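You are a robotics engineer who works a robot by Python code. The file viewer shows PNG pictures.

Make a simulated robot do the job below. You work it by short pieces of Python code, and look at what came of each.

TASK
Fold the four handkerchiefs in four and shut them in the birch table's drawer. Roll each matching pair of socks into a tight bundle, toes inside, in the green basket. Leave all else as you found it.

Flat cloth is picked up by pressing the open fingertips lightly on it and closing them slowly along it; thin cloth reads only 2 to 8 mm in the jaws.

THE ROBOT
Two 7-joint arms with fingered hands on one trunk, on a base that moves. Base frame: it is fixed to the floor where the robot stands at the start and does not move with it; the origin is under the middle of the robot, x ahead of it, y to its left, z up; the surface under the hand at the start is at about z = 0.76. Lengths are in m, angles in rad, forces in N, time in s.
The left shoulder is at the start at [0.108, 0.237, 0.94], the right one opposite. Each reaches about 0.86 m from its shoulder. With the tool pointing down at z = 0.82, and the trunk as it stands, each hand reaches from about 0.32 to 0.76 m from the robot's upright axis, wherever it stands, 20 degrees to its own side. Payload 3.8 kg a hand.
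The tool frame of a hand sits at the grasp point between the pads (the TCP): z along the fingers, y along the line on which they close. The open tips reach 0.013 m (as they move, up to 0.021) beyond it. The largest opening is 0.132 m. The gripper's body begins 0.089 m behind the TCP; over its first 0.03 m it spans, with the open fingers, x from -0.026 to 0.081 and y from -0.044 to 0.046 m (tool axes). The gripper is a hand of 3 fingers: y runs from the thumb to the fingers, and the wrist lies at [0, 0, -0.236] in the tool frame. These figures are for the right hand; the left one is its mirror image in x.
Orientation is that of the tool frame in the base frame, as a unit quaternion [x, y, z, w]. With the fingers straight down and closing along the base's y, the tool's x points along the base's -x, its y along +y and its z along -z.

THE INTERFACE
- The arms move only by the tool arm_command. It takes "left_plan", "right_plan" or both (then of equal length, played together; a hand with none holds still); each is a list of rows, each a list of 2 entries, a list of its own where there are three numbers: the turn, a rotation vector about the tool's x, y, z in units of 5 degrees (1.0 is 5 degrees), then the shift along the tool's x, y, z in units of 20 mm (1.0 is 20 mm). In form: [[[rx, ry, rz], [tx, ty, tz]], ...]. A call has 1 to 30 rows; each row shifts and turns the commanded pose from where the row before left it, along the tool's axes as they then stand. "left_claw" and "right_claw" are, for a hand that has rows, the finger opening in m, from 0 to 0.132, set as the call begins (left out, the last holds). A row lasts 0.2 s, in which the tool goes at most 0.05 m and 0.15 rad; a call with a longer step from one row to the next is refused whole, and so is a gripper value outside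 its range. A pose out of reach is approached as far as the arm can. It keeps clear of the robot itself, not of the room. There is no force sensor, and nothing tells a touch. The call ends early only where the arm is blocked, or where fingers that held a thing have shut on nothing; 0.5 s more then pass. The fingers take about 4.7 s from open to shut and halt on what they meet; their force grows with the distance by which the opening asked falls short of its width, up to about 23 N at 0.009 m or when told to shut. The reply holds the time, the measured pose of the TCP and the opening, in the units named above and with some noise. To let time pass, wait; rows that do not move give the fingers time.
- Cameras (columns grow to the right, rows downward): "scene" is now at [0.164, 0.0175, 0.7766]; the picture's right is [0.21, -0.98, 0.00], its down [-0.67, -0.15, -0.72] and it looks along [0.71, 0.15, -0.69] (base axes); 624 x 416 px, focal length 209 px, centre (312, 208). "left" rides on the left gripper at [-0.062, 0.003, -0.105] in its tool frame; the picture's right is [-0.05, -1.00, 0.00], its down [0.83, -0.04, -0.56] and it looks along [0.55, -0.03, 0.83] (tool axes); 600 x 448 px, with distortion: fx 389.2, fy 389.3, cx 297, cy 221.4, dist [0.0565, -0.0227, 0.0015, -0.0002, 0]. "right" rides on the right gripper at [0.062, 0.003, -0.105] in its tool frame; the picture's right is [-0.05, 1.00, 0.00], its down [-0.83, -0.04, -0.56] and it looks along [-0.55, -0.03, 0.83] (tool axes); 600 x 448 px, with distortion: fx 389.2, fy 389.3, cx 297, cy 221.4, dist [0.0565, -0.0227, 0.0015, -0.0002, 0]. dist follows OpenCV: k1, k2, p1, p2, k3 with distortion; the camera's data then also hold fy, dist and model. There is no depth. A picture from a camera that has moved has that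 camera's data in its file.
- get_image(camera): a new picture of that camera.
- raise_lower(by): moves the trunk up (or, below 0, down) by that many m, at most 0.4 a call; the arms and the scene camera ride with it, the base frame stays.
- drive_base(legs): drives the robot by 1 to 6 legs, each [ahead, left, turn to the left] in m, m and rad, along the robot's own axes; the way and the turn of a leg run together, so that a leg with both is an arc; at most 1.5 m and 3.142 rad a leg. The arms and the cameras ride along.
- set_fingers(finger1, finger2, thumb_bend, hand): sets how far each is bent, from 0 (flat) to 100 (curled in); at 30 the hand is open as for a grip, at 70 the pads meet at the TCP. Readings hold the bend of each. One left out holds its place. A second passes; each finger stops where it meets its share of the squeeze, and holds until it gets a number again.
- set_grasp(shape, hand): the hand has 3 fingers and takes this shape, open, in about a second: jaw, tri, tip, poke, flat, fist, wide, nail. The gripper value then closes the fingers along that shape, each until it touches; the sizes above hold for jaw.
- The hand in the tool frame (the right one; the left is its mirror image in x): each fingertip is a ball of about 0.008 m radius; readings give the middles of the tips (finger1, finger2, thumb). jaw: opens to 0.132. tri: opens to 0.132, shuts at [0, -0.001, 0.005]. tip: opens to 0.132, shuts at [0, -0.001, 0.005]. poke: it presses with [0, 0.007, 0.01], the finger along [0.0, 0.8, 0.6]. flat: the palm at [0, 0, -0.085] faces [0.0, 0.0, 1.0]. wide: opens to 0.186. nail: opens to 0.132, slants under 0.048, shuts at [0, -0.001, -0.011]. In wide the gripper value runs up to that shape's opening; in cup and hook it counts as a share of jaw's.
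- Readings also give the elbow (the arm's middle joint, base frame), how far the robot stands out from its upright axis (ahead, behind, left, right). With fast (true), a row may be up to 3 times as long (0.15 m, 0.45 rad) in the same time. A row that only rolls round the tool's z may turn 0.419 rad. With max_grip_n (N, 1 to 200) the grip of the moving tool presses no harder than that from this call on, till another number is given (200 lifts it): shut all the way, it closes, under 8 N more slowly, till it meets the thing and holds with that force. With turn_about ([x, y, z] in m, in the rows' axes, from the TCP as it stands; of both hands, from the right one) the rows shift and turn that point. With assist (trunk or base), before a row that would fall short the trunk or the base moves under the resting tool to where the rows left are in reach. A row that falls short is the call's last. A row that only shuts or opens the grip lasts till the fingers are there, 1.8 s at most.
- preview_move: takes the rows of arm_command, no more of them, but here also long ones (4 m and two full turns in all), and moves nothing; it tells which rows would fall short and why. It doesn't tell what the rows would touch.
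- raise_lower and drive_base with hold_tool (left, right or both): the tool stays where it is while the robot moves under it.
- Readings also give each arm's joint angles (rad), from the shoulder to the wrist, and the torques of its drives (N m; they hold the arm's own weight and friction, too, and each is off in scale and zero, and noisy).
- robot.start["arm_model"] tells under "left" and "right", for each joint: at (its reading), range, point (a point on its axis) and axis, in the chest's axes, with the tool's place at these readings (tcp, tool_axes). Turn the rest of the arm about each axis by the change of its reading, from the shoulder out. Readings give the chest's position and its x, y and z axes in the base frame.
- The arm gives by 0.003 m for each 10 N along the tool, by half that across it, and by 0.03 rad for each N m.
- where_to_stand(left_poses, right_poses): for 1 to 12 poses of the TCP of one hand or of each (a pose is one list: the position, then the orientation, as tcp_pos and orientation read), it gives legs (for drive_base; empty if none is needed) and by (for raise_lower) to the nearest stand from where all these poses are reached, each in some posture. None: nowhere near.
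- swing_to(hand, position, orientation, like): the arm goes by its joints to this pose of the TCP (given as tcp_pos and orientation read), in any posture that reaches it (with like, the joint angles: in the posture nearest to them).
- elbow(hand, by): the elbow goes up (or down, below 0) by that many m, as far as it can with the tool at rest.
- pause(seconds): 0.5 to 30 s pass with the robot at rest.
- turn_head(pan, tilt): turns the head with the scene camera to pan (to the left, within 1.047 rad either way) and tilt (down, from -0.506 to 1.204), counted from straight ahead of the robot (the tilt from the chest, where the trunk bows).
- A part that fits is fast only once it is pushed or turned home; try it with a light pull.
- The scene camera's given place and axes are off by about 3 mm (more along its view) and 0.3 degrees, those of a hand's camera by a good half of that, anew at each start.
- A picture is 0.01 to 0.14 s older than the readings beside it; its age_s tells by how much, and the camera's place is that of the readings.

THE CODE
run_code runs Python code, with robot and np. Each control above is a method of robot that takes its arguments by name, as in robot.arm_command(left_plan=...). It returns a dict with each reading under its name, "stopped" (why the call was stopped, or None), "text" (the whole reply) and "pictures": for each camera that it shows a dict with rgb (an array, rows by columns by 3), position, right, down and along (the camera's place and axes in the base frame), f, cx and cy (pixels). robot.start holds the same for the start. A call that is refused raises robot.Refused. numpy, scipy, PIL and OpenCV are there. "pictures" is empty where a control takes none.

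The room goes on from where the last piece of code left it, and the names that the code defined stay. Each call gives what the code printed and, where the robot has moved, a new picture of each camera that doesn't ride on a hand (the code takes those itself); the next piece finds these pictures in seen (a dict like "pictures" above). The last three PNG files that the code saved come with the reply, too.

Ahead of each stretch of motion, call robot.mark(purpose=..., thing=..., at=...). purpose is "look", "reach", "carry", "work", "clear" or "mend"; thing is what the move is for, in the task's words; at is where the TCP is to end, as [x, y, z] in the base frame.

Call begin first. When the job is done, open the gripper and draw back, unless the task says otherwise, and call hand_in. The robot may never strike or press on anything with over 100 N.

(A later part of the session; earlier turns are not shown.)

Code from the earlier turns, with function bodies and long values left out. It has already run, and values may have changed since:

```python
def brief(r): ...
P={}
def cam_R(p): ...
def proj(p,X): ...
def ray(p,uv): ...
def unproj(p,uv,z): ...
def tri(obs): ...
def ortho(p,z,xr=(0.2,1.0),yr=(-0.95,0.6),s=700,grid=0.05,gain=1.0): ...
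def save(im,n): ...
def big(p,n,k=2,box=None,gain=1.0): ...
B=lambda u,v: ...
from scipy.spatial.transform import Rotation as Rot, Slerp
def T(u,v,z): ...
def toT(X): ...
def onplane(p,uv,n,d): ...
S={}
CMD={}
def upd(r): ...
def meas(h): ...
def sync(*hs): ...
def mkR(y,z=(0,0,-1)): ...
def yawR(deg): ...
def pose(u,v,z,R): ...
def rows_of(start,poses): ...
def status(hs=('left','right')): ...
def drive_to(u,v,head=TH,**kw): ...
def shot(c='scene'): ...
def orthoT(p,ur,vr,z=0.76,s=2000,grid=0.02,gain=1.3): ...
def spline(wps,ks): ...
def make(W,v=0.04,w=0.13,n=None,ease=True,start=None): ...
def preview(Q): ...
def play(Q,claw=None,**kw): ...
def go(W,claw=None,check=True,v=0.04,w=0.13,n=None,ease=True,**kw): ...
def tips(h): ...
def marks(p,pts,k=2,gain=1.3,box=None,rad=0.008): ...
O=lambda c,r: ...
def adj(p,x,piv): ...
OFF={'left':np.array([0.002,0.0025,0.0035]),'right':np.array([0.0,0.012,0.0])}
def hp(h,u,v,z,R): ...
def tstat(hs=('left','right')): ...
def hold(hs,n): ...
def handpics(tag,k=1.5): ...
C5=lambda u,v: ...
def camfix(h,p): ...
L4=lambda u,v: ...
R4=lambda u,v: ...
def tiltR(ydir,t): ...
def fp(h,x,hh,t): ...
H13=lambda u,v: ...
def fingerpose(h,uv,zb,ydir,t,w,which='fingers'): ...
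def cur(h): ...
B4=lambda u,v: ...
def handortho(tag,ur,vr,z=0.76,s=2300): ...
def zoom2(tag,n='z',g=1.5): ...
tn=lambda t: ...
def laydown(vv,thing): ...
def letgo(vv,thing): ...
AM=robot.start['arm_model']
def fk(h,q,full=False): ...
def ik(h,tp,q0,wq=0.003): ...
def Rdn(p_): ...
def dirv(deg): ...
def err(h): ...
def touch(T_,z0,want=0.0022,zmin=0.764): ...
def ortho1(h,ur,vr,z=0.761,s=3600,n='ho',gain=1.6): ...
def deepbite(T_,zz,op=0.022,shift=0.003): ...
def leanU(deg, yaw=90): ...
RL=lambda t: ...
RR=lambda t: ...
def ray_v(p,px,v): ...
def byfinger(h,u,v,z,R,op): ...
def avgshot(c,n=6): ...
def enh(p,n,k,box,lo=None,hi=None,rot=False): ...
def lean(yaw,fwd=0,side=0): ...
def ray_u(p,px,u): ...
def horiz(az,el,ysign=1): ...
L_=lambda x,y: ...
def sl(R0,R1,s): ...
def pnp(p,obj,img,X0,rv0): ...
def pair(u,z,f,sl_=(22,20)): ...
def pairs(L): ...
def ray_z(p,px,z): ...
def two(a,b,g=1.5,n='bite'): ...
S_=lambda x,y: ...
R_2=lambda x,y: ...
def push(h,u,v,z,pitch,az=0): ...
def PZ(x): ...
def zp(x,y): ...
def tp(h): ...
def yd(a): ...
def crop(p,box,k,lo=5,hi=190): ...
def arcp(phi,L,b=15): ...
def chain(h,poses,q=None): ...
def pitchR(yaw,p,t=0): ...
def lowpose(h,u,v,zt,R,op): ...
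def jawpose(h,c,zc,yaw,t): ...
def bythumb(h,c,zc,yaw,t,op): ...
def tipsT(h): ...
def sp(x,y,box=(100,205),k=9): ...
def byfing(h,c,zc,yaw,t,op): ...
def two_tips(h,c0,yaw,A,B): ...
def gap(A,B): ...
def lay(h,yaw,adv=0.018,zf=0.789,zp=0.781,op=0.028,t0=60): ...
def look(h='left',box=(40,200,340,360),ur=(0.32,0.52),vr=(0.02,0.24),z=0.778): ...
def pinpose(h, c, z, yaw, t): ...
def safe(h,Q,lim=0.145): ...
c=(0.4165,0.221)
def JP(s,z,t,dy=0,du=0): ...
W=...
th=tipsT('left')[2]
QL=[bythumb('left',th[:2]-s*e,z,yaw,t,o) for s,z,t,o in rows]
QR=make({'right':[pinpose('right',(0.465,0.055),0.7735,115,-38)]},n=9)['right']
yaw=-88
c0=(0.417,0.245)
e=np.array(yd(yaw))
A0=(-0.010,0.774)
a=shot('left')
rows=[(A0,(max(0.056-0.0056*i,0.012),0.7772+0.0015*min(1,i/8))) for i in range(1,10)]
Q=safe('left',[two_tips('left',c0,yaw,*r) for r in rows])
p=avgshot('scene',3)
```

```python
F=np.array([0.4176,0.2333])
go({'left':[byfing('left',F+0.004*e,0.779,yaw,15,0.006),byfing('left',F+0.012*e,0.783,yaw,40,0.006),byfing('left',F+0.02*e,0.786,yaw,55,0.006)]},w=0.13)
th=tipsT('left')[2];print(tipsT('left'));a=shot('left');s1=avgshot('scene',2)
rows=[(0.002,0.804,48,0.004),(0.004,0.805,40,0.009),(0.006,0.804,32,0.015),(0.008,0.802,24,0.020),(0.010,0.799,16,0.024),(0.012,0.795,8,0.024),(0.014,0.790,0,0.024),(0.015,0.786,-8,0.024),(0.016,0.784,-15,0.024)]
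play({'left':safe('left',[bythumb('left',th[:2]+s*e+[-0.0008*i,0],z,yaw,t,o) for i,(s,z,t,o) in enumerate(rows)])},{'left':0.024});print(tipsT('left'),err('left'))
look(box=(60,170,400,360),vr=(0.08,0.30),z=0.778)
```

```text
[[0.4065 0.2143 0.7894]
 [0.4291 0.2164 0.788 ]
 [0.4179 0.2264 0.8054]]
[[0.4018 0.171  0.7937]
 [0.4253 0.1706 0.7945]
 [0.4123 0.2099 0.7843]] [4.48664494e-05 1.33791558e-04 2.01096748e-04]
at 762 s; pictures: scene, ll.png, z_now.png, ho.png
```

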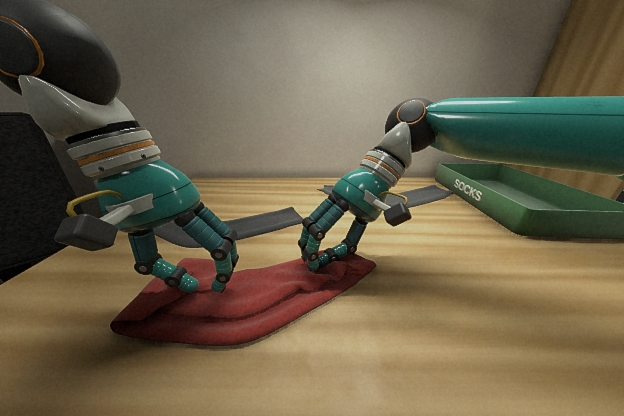

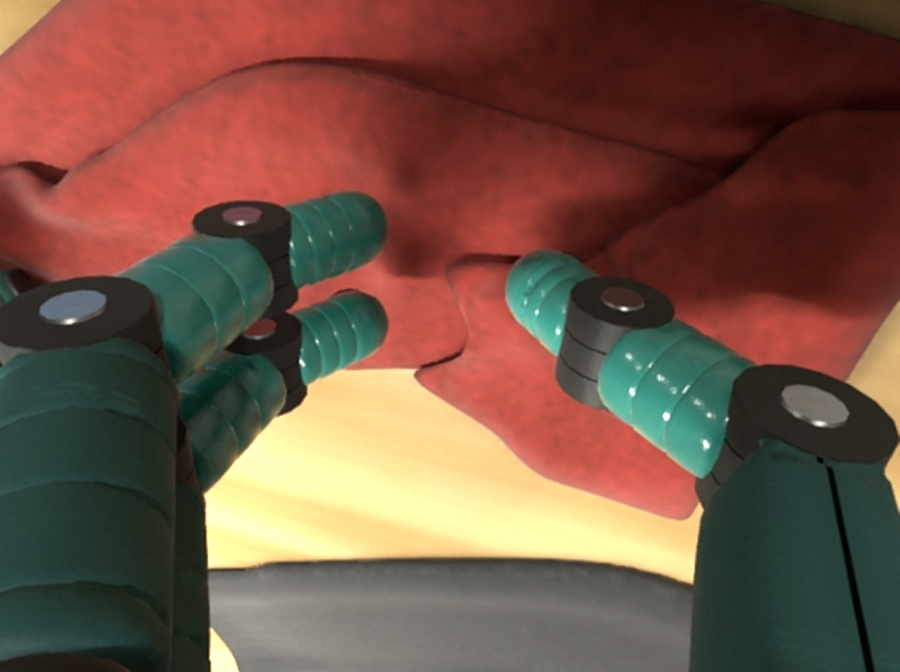

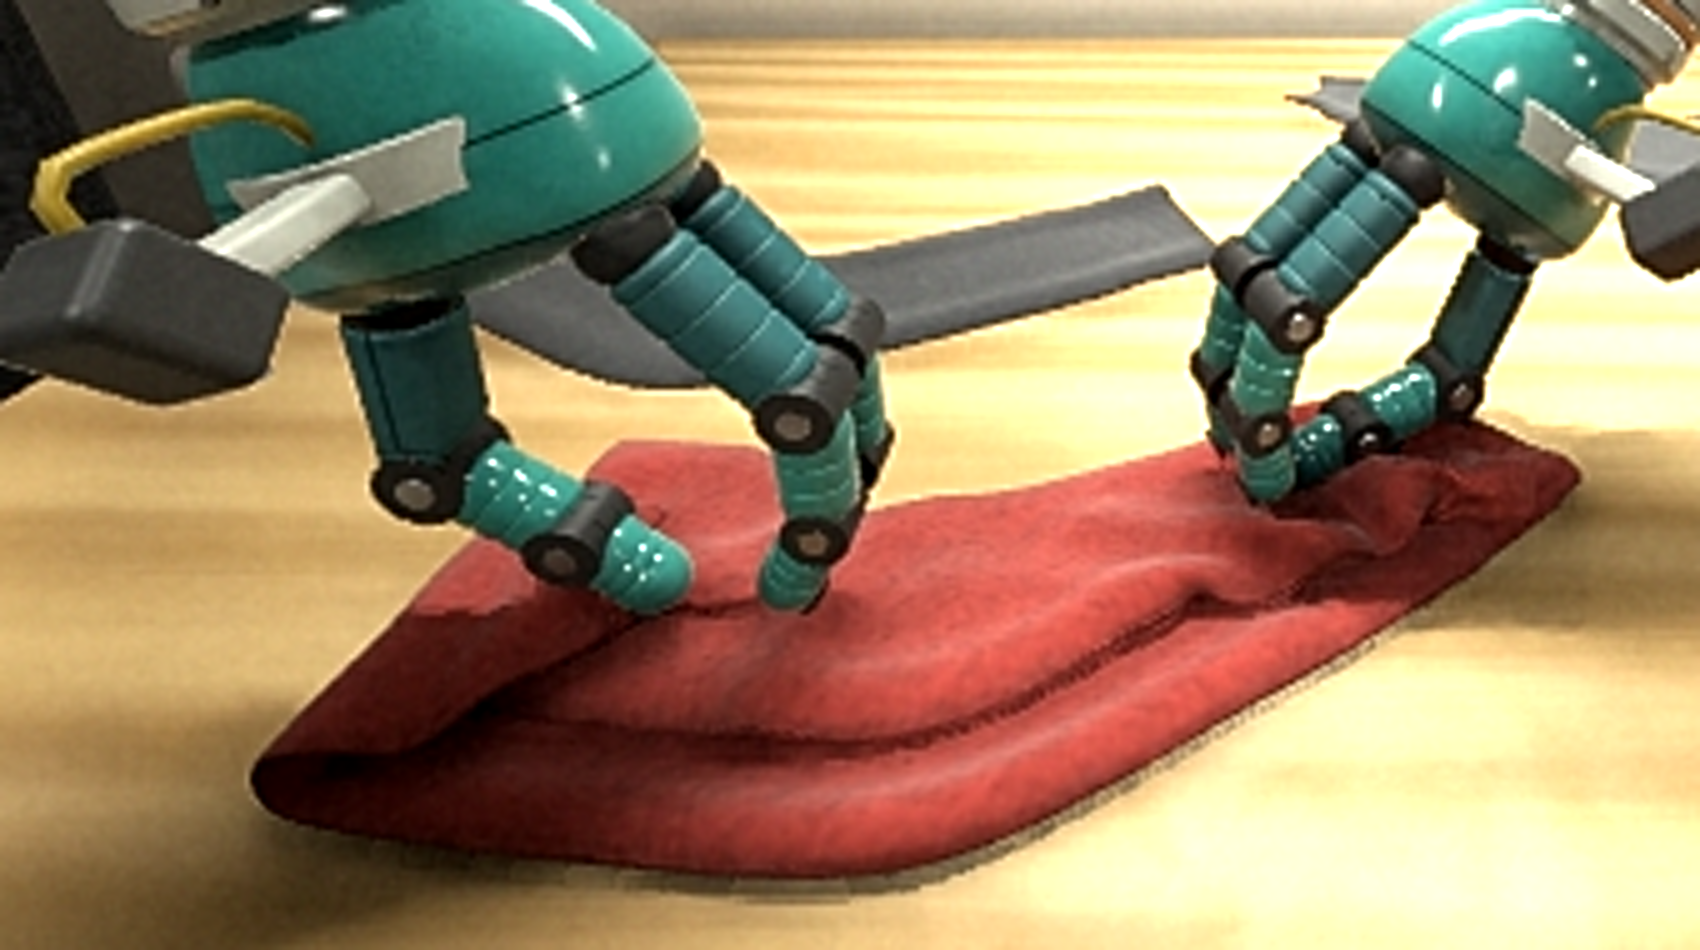

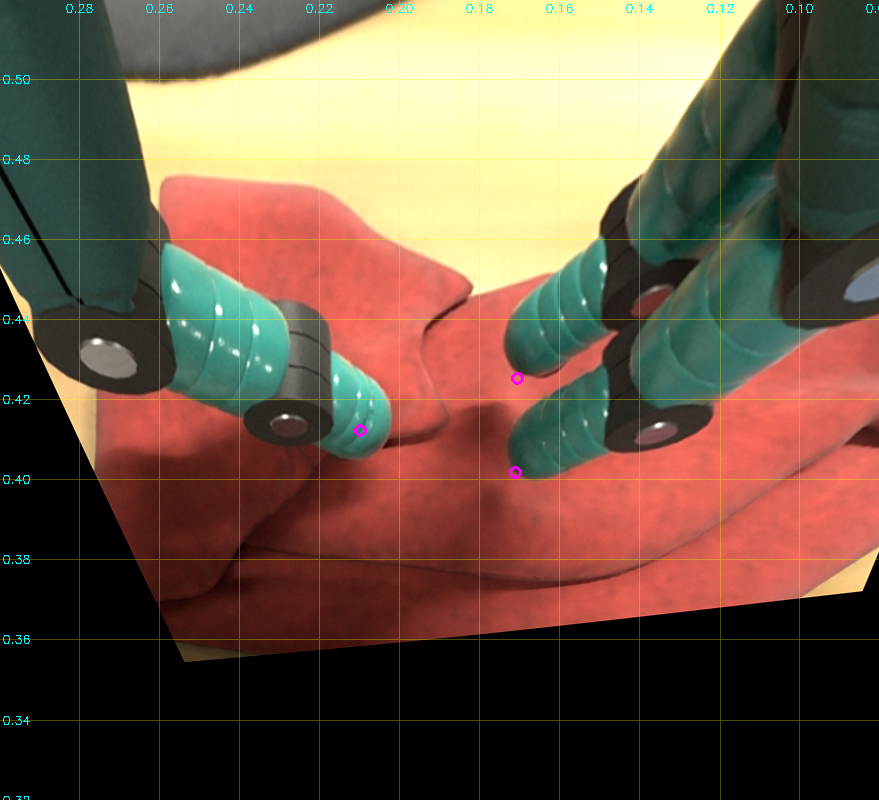

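```python
print(tipsT('left'), tipsT('right'))
```

```text
[[0.4018 0.171  0.7937]
 [0.4253 0.1706 0.7945]
 [0.4123 0.2099 0.7843]] [[0.4505 0.0592 0.7793]
 [0.4722 0.0686 0.7791]
 [0.468  0.0486 0.7688]]
at 762 s; pictures: none, as the robot has not moved
```

```python
look('left')
P['c']=avgshot('scene',3);big(P['c'],'sc',2.0,gain=1.3)
```

```text
at 762 s; pictures: z_now.png, ho.png, sc.png
```

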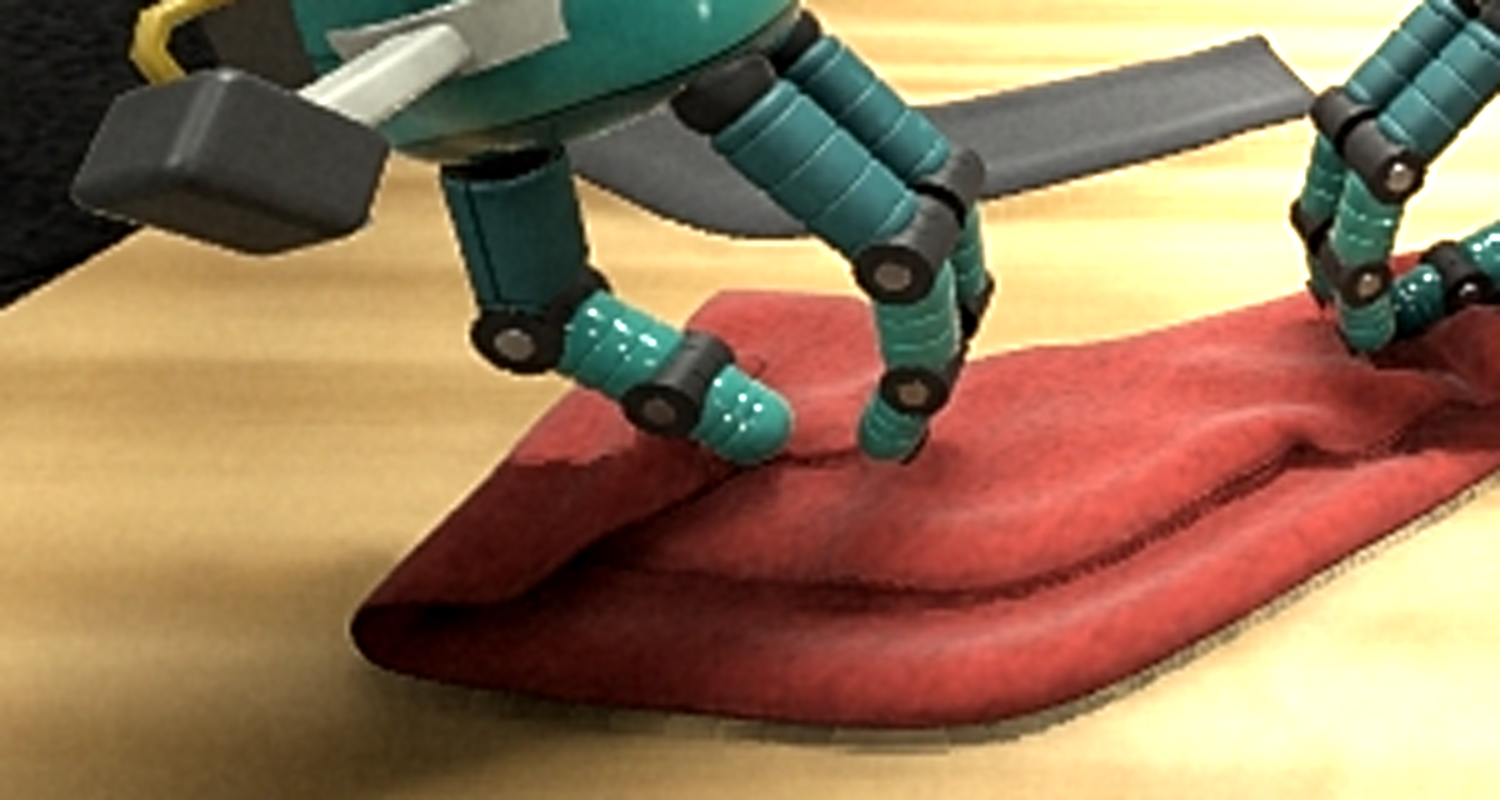

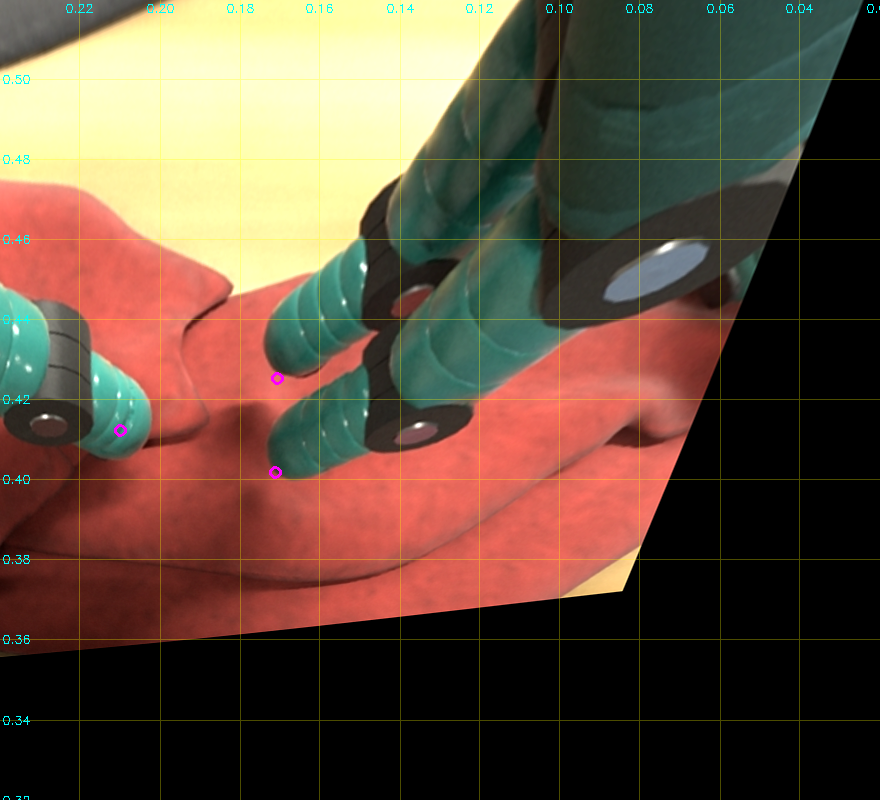

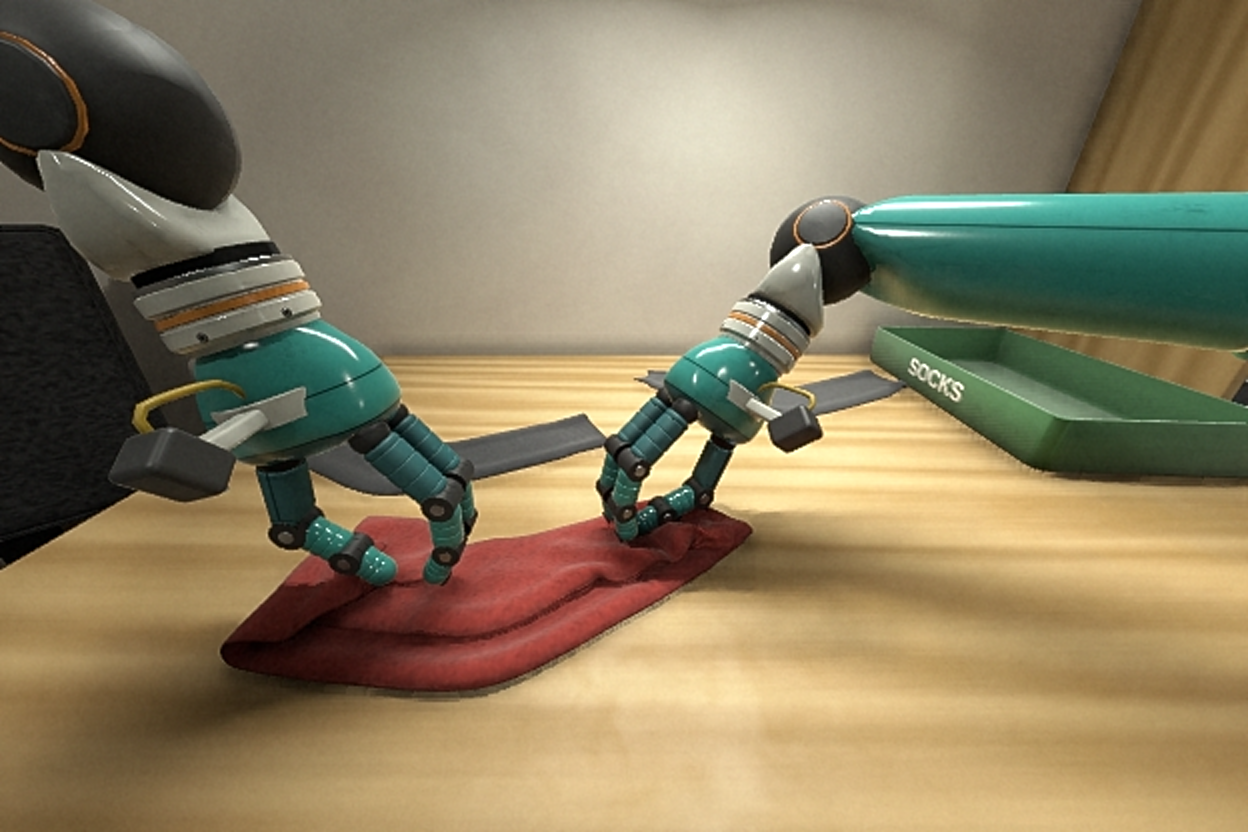

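```python
print([ (k,np.round(toT(np.array(v['position'])),3)) for k,v in P.items() if isinstance(v,dict) and 'rgb' in v and v['rgb'].shape[1]==624])
big(robot.start['pictures']['scene'],'s0',2.0,gain=1.3)
print(OFF)
for h in ['left','right']: print([np.round(j['range'],2) for j in robot.start['arm_model'][h]['joints']] if 'joints' in robot.start['arm_model'][h] else robot.start['arm_model'][h].keys())
print({k:v for k,v in S.items() if k not in ('text','pictures')})
```

```text
[('s0', array([0.184, 0.048, 1.044])), ('s1', array([ 0.185, -0.009,  1.044])), ('st', array([0.159, 0.044, 0.777])), ('w0', array([0.114, 0.326, 1.037])), ('w1scene', array([0.114, 0.326, 1.037])), ('w3', array([0.221, 0.249, 0.987])), ('w4', array([ 0.215, -0.066,  0.986])), ('w16', array([0.114, 0.326, 1.037])), ('w17', array([0.114, 0.326, 1.037])), ('w18', array([0.114, 0.326, 1.037])), ('w19', array([0.114, 0.326, 1.037])), ('w20', array([0.114, 0.326, 1.037])), ('b0', array([0.113, 0.086, 1.037])), ('r0', array([ 0.121, -0.197,  1.037])), ('g0', array([ 0.116, -0.482,  1.037])), ('d0', array([-0.037, -0.03 ,  0.953])), ('d2', array([-0.037, -0.03 ,  0.955])), ('g7', array([-0.037, -0.03 ,  0.955])), ('g8', array([-0.037, -0.03 ,  0.955])), ('g9', array([-0.037, -0.03 ,  0.954])), ('greysc', array([-0.035, -0.421,  0.954])), ('socks0', array([-0.027,  0.1  ,  0.957])), ('bask0', array([ 0.218, -0.164,  0.987])), ('s_now', array([ 0.217, -0.164,  0.987])), ('hang', array([ 0.218, -0.164,  0.986])), ('w1', array([ 0.218, -0.164,  0.988])), ('w2', array([ 0.218, -0.164,  0.987])), ('w5', array([ 0.215, -0.066,  0.987])), ('b', array([0.215, 0.058, 0.988])), ('c', array([0.215, 0.058, 0.988]))]
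{'left': array([0.002 , 0.0025, 0.0035]), 'right': array([0.   , 0.012, 0.   ])}
dict_keys(['at', 'range', 'point', 'axis', 'slides', 'tcp', 'tool_axes'])
dict_keys(['at', 'range', 'point', 'axis', 'slides', 'tcp', 'tool_axes'])
{'stopped': None, 'taken': '', 'robot x, y, heading': [0.0293, 0.0581, -0.17], 't': 762.3, 'left_tcp_pos': [0.4362, 0.1188, 0.79], 'left_orientation': [0.989, -0.065, -0.007, 0.13], 'left_opening': 0.0256, 'left_shape': 'jaw', 'left_bend': [63.0, 63.0, 62.0], 'left_fingertips': [[-0.0117, 0.0193, 0.0049], [0.0118, 0.0207, 0.0045], [0.0001, -0.0203, 0.0041]], 'left_joint angles': [1.805, 1.21, -1.77, 2.196, 1.421, -0.841, -0.145], 'left_joint torques': [10.49, 3.39, 5.12, 1.42, 0.2, 0.23, 0.0], 'left_elbow': [0.417, 0.443, 1.1581], 'right_tcp_pos': [0.4665, -0.0358, 0.7777], 'right_orientation': [-0.13, 0.937, 0.323, -0.043], 'right_opening': 0.003, 'right_shape': 'jaw', 'right_bend': [69.0, 69.0, 69.0], 'right_fingertips': [[0.0116, 0.0104, 0.0061], [-0.0121, 0.0097, 0.0059], [0.0003, -0.0095, 0.0039]], 'right_joint angles': [1.236, 0.764, -0.951, 1.593, 1.703, -1.244, -1.129], 'right_joint torques': [10.39, 4.57, 3.74, 1.36, -0.27, -0.24, 0.04], 'right_elbow': [0.2819, -0.3749, 0.977], 'trunk travel left (down, up)': [-0.419, 0.063], 'stands out': [0.57, 0.28, 0.52, 0.45], 'chest position': [0.0558, 0.0502, 1.1217], 'chest axes': [[0.9199, -0.1588, -0.3586], [0.1702, 0.9854, 0.0], [0.3533, -0.061, 0.9335]], 'head pan, tilt': [0.002, 0.45], "left joints allow a turn about the tool's z of": [2.793, -3.142], "right joints allow a turn about the tool's z of": [4.189, -1.745], 'stopped in row 2 (left hand)': 'the held thing left the tool; the commanded pose is now the measured one', 'stopped in row 4 (left hand)': 'the held thing left the tool; the commanded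 pose is now the measured one'}
at 762 s; pictures: s0.png
```

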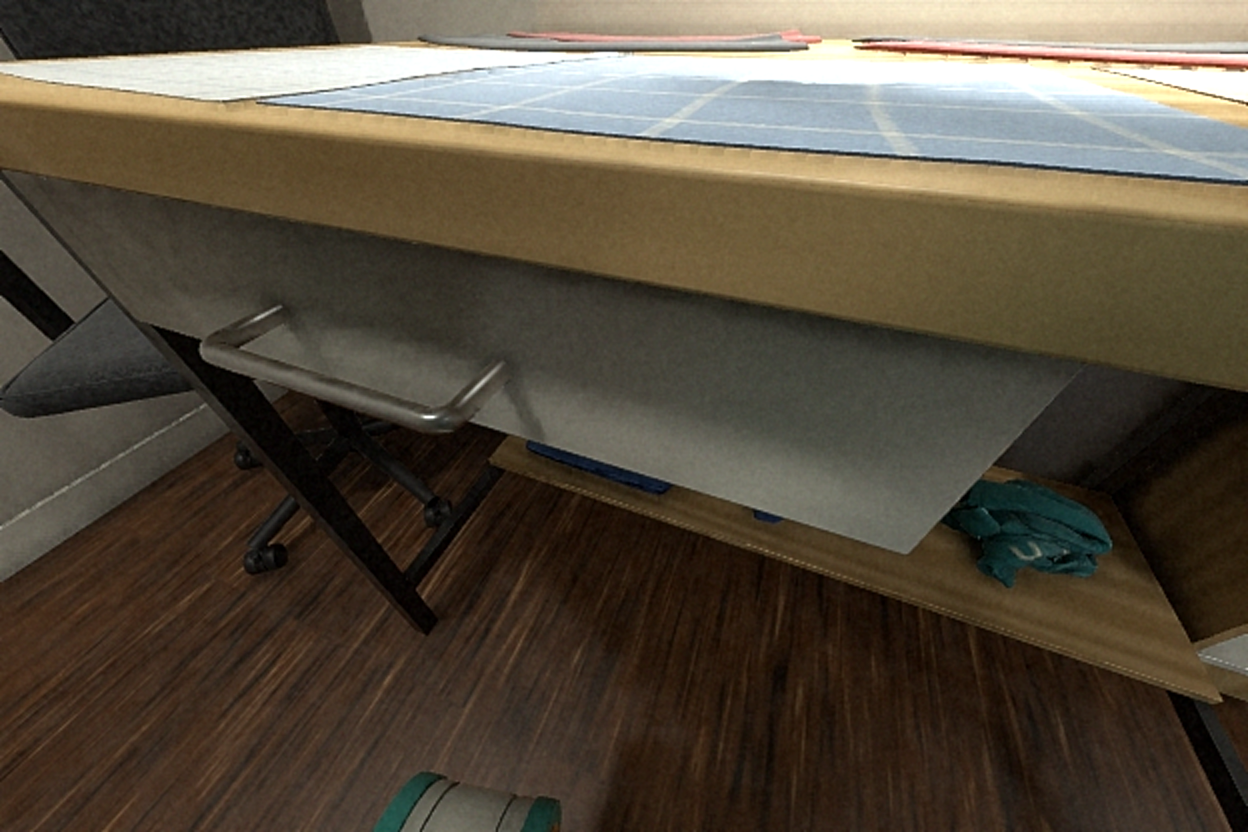

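```python
big(P['w0'],'s0',2.0,gain=1.3);big(P['socks0'],'s1',2.0,gain=1.3)
print(AM['left']['range'],AM['right']['range'])
```

```text
[[-1.15192, 2.96706], [-0.40143, 2.56563], [-2.56563, 2.56563], [0.03491, 2.51327], [-2.86234, 2.86234], [-2.00713, 2.00713], [-3.00197, 3.00197]] [[-1.15192, 2.96706], [-0.40143, 2.56563], [-2.56563, 2.56563], [0.03491, 2.51327], [-2.86234, 2.86234], [-2.00713, 2.00713], [-3.00197, 3.00197]]
at 762 s; pictures: s0.png, s1.png
```

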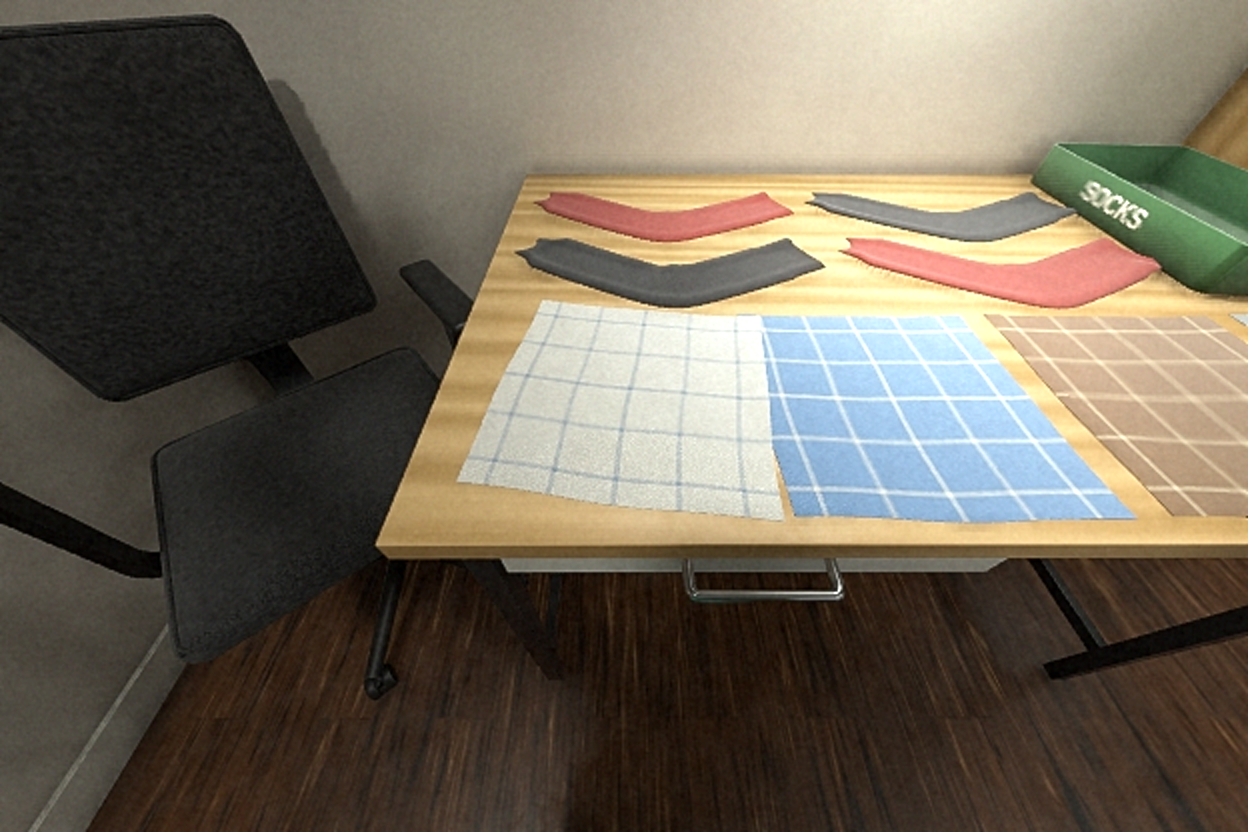

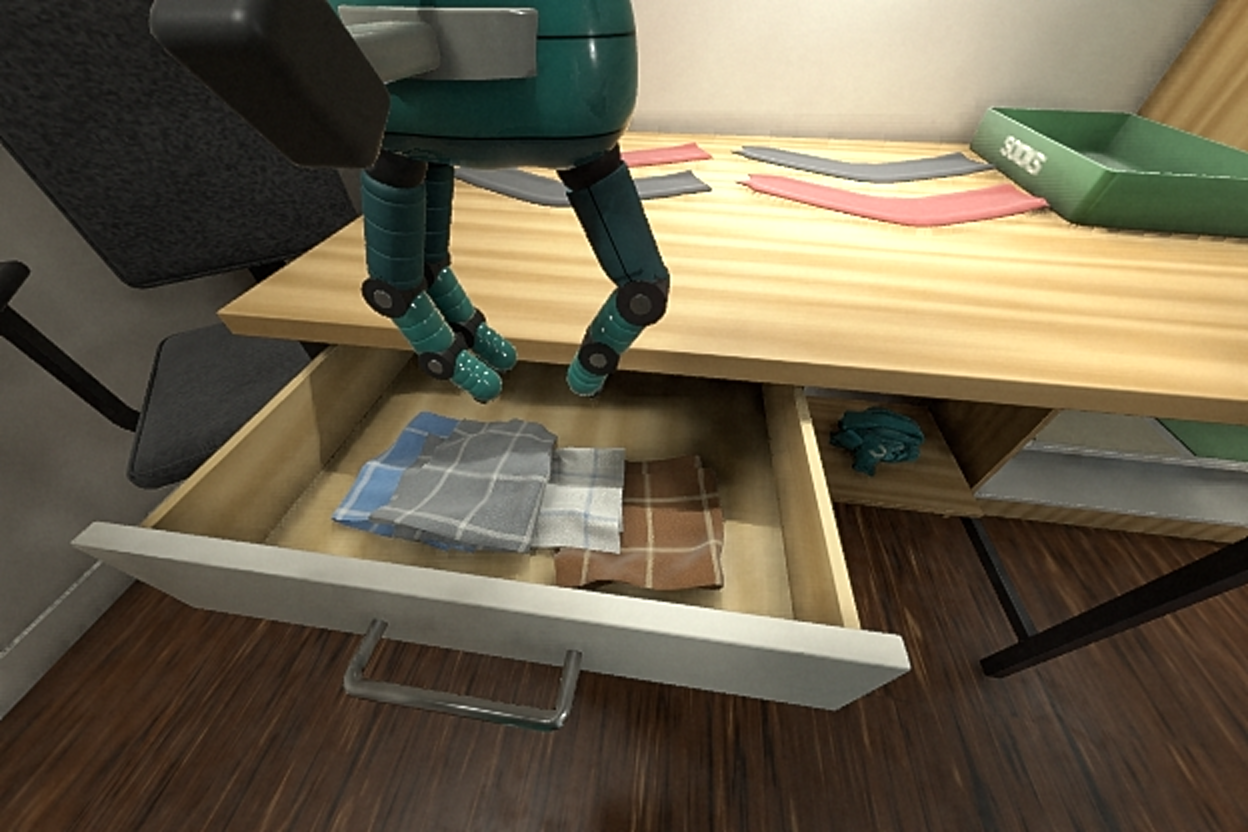

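```python
X,e=tri([(P['w0'],np.array([55,199])),(P['socks0'],np.array([67.5,143.5]))]);print(toT(X).round(3),e)
def railR(h,az,el,w):
    """wide pose; thumb on the near side; rolled so that thumb and finger2 are level; w = distance of the tips along y"""
    R=horiz(az,el,1 if h=='left' else -1)
    sx=1 if h=='left' else -1      # finger2 lies at x=+0.012 (left), -0.012 (right)
    return R*Rot.from_rotvec([0,0,sx*np.arctan2(0.012,w)])
def railpose(h,c,z,az,el,w):
    R=railR(h,az,el,w);sx=1 if h=='left' else -1
    o=toT(R.apply([sx*0.006,0,0.0045]));return hp(h,c[0]-o[0],c[1]-o[1],z-o[2],R)
for h,c,az,el,w in [('left',(0.41,0.29),-90,-35,0.056),('right',(0.41,0.22),90,-35,0.04)]:
    p,R=railpose(h,c,0.772,az,el,w);sx=1 if h=='left' else -1
    print(h,[ (toT(p+R.apply(x))+OFF[h]).round(3) for x in ([sx*.012,w/2,.0045],[-sx*.012,w/2,.0045],[0,-w/2,.0045],[-sx*.062,0.003,-.105],[0,0,-.236])])
for dl,el in [(0.29,-35),(0.25,-35),(0.24,-35),(0.24,-45)]:
    Q=make({'left':[railpose('left',(0.41,0.32),0.82,-90,el,0.056),railpose('left',(0.41,dl),0.79,-90,el,0.056)],'right':[railpose('right',(0.43,0.1),0.82,90,el,0.04),railpose('right',(0.41,0.22),0.776,90,el,0.04)]})
    print(dl,el,len(Q['left']),preview(Q)[:600])
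    for h in Q:
        c=chain(h,Q[h]);print(h,max(x[0] for x in c).round(4),min(x[1] for x in c).round(2),c[-1][2].round(2))
```

```text
[0.586 1.169 0.542] [array([ 0.3, -0.2]), array([-0.3,  0. ])]
left [array([0.439, 0.29 , 0.772]), array([0.434, 0.277, 0.791]), array([0.381, 0.29 , 0.772]), array([0.399, 0.341, 0.89 ]), array([0.409, 0.484, 0.915])]
right [array([0.431, 0.22 , 0.772]), array([0.424, 0.233, 0.791]), array([0.389, 0.22 , 0.772]), array([0.393, 0.168, 0.889]), array([0.408, 0.026, 0.915])]
0.29 -35 18 every row is in reach
left fingertips at the last pose, as now bent (base frame): [[0.463, 0.201, 0.804], [0.47, 0.214, 0.785], [0.428, 0.22, 0.788]]
right fingertips at the last pose, as now bent (base frame): [[0.444, 0.149, 0.792], [0.449, 0.135, 0.773], [0.427, 0.141, 0.779]]
left 0.0 0.0 [ 1.27  1.59 -1.59  1.88  2.85 -0.7  -0.66]
right 0.0 0.52 [ 1.11  0.54 -1.06  1.82  1.17 -0.73  0.93]
0.25 -35 18 every row is in reach
left fingertips at the last pose, as now bent (base frame): [[0.457, 0.161, 0.804], [0.464, 0.174, 0.785], [0.422, 0.18, 0.788]]
right fingertips at the last pose, as now bent (base frame): [[0.444, 0.149, 0.792], [0.449, 0.135, 0.773], [0.427, 0.141, 0.779]]
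left 0.0 0.0 [ 1.32  1.53 -1.61  1.95  2.81 -0.59 -0.57]
right 0.0 0.52 [ 1.11  0.54 -1.06  1.82  1.17 -0.73  0.93]
0.24 -35 18 every row is in reach
left fingertips at the last pose, as now bent (base frame): [[0.455, 0.152, 0.804], [0.462, 0.164, 0.785], [0.42, 0.17, 0.788]]
right fingertips at the last pose, as now bent (base frame): [[0.444, 0.149, 0.792], [0.449, 0.135, 0.773], [0.427, 0.141, 0.779]]
left 0.0 0.0 [ 1.33  1.52 -1.62  1.97  2.79 -0.56 -0.55]
right 0.0 0.52 [ 1.11  0.54 -1.06  1.82  1.17 -0.73  0.93]
0.24 -45 18 every row is in reach
left fingertips at the last pose, as now bent (base frame): [[0.455, 0.149, 0.802], [0.462, 0.164, 0.785], [0.42, 0.17, 0.788]]
right fingertips at the last pose, as now bent (base frame): [[0.444, 0.152, 0.789], [0.448, 0.134, 0.773], [0.426, 0.141, 0.778]]
left 0.0 0.27 [ 1.57  1.52 -1.81  2.06  2.46 -0.46 -0.17]
right 0.0 0.49 [ 1.2   0.49 -1.07  1.83  1.08 -0.93  1.08]
at 762 s; pictures: scene
```

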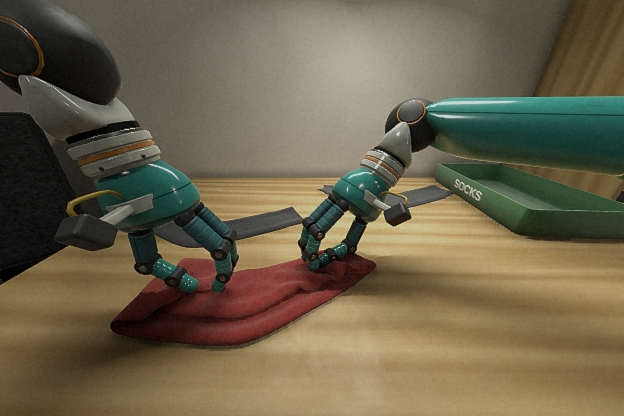

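```python
robot.mark(purpose='reach',thing='red socks',at=list(T(0.41,0.30,0.80)))
def upp(h,dz,du=0,dv=0): return (CMD[h][0]+(T(du,dv,0)-T(0,0,0))+np.array([0,0,dz]),CMD[h][1])
W={'left':[upp('left',0.025,0,0.015),railpose('left',(0.41,0.305),0.80,-90,-38,0.056)],
   'right':[upp('right',0.025,-0.005,0.012),railpose('right',(0.415,0.175),0.805,90,-35,0.04)]}
r=go(W,claw={'left':0.04,'right':0.024},v=0.03,w=0.11)
upd(robot.set_fingers(finger1=100,hand='right'))
print(S['right_fingertips'],S['right_bend'],S['left_fingertips'],S['left_bend'])
print(tipsT('left'),tipsT('right'))
P['a']=avgshot('left',2);P['a2']=avgshot('right',2);big(P['a'],'ll',1.5,gain=1.4);big(P['a2'],'rr',1.5,gain=1.4)
P['b']=avgshot('scene',3);enh(P['b'],'z_now',5,(40,200,340,360),lo=5,hi=150)
```

```text
[[0.0116, -0.0165, -0.0139], [-0.0112, 0.0206, 0.006], [0.0004, -0.0217, 0.0041]] [85.0, 63.0, 62.0] [[-0.0119, 0.0272, 0.0052], [0.0125, 0.0282, 0.0045], [0.0005, -0.0288, 0.0036]] [58.0, 58.0, 58.0]
[[0.4332 0.2899 0.8175]
 [0.4393 0.3051 0.7993]
 [0.3811 0.306  0.7996]] [[0.3938 0.1663 0.8256]
 [0.436  0.1759 0.805 ]
 [0.3921 0.174  0.8053]]
at 768 s; pictures: scene, ll.png, rr.png, z_now.png
```

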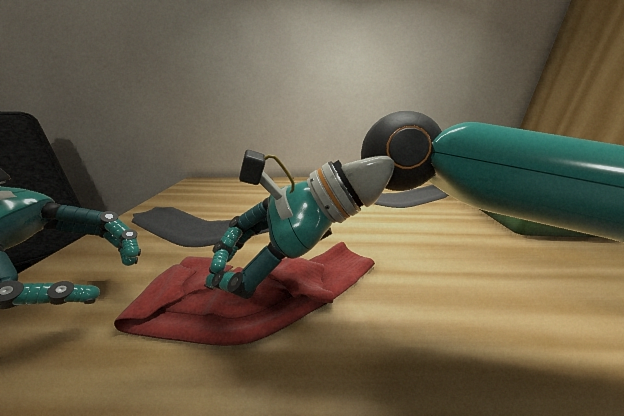

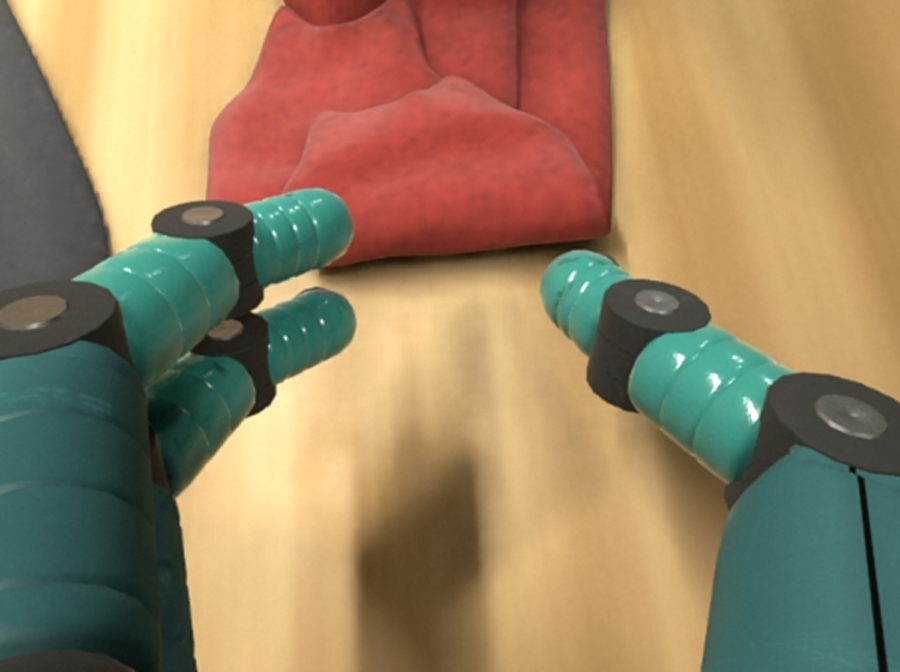

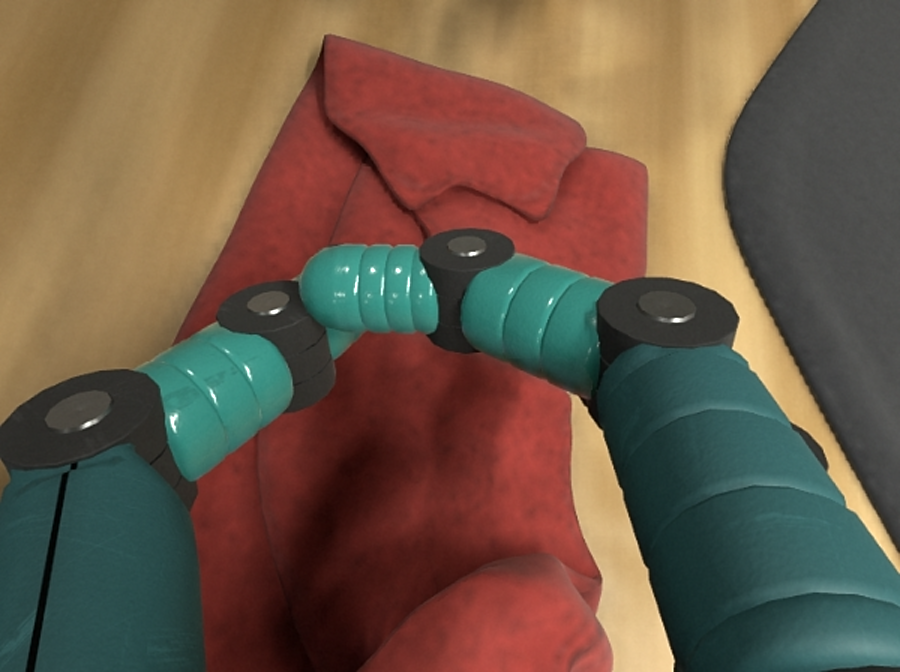

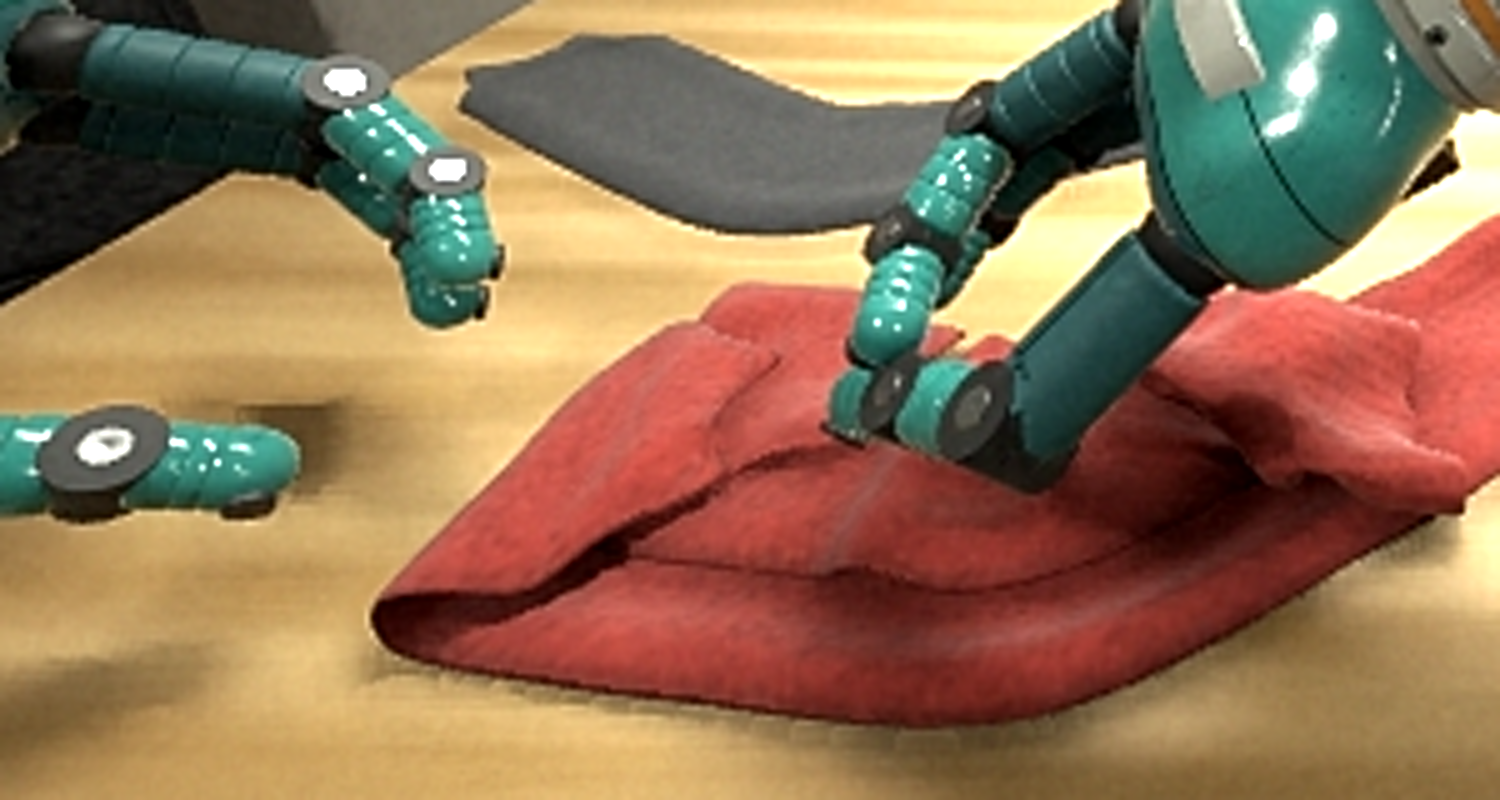

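```python
ortho1('left',(0.33,0.50),(0.16,0.32),z=0.772,s=4500,n='hoL',gain=1.5)
ortho1('right',(0.33,0.52),(0.06,0.30),z=0.770,s=4000,n='hoR',gain=1.5)
enh(P['b'],'z_now',8,(240,220,400,340),lo=5,hi=150)
```

```text
at 768 s; pictures: hoL.png, hoR.png, z_now.png
```

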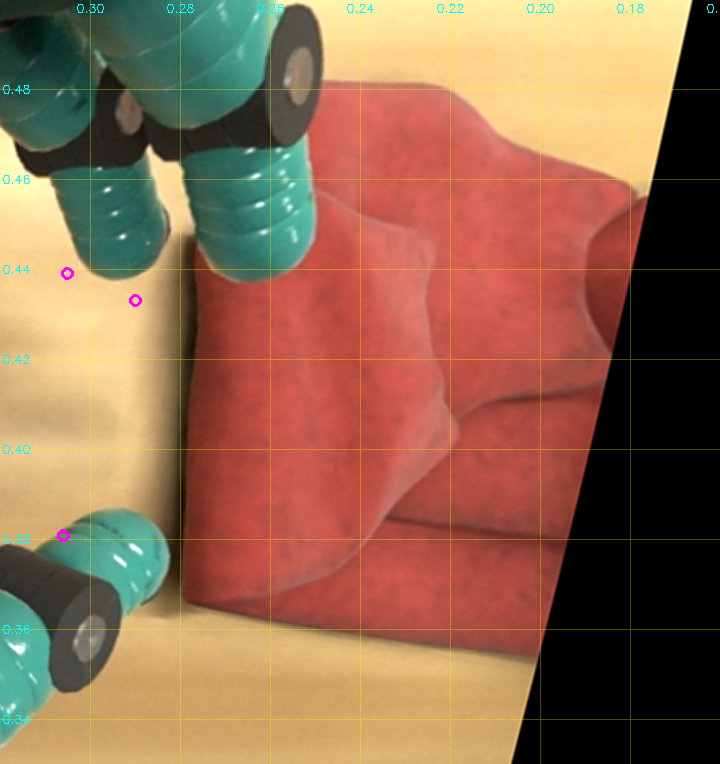

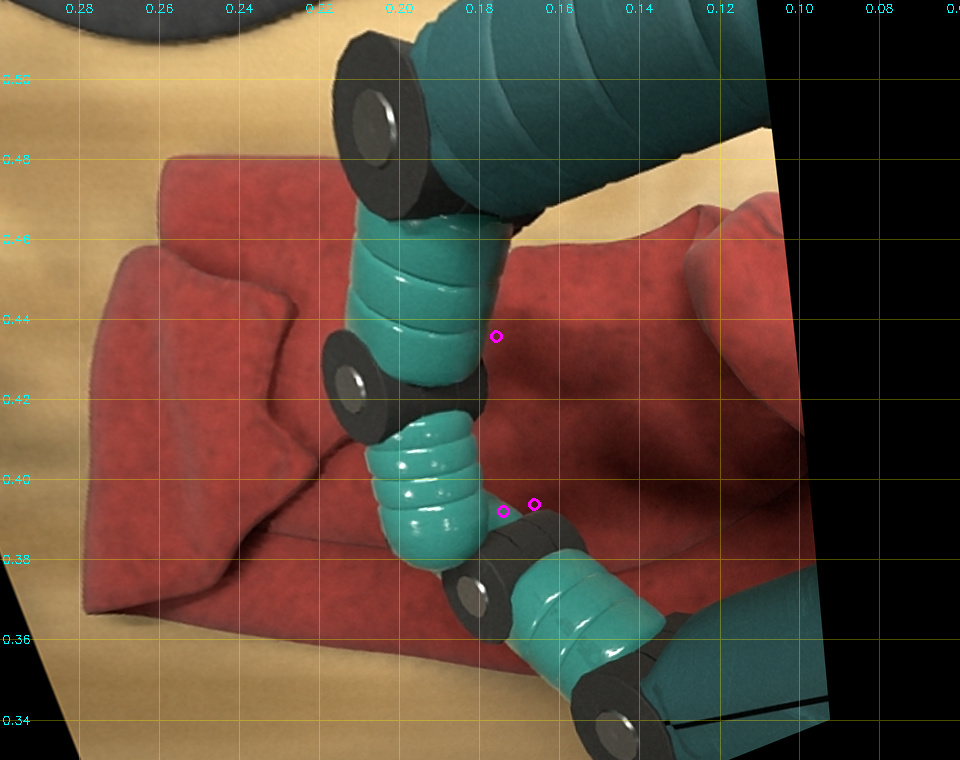

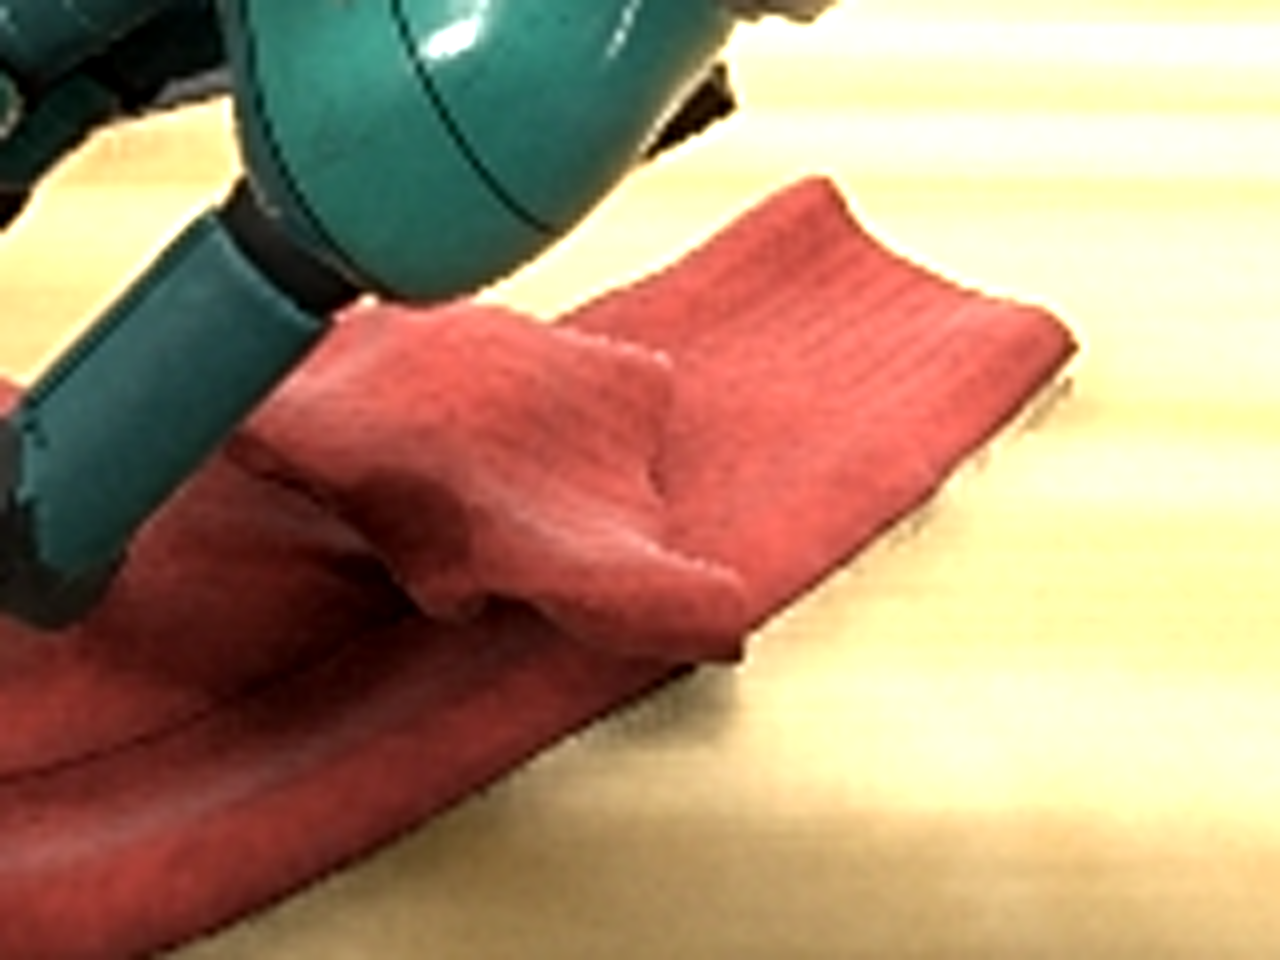

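```python
for nm,uv,z in [('low far',(822,178),0.763),('low near',(1078,345),0.763),('up far',(670,358),0.772),('up near top',(745,590),0.772),('up near bot',(742,655),0.763),('up mid',(655,480),0.767),('pleat top',(370,300),0.785),('pleat near',(440,615),0.768)]:
    print(nm,toT(ray_z(P['b'],np.array([240+uv[0]/8,220+uv[1]/8]),z)).round(3))
```

```text
low far [0.526 0.087 0.763]
low near [0.477 0.035 0.763]
up far [0.45  0.114 0.772]
up near top [0.397 0.096 0.772]
up near bot [0.393 0.096 0.763]
up mid [0.424 0.114 0.767]
pleat top [0.442 0.17  0.785]
pleat near [0.388 0.144 0.768]
at 768 s; pictures: none, as the robot has not moved
```

```python
for nm,uv,z in [('low far',(822,178),0.763),('low near',(1078,345),0.763),('up far',(670,358),0.772),('up near top',(745,590),0.772),('up near bot',(742,655),0.763),('up mid',(655,480),0.767),('pleat top',(370,300),0.785),('pleat near',(440,615),0.768)]:
    print(nm,(ray_z(P['b'],np.array([240+uv[0]/8,220+uv[1]/8]),z)).round(3))
save(orthoT(P['b'],(0.32,0.60),(-0.08,0.32),z=0.764,s=3000,gain=1.6),'o1')
```

```text
low far [ 0.534 -0.     0.763]
low near [ 0.476 -0.044  0.763]
up far [0.462 0.039 0.772]
up near top [0.408 0.03  0.772]
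up near bot [0.403 0.03  0.763]
up mid [0.437 0.043 0.767]
pleat top [0.464 0.095 0.785]
pleat near [0.407 0.079 0.768]
at 768 s; pictures: o1.png
```

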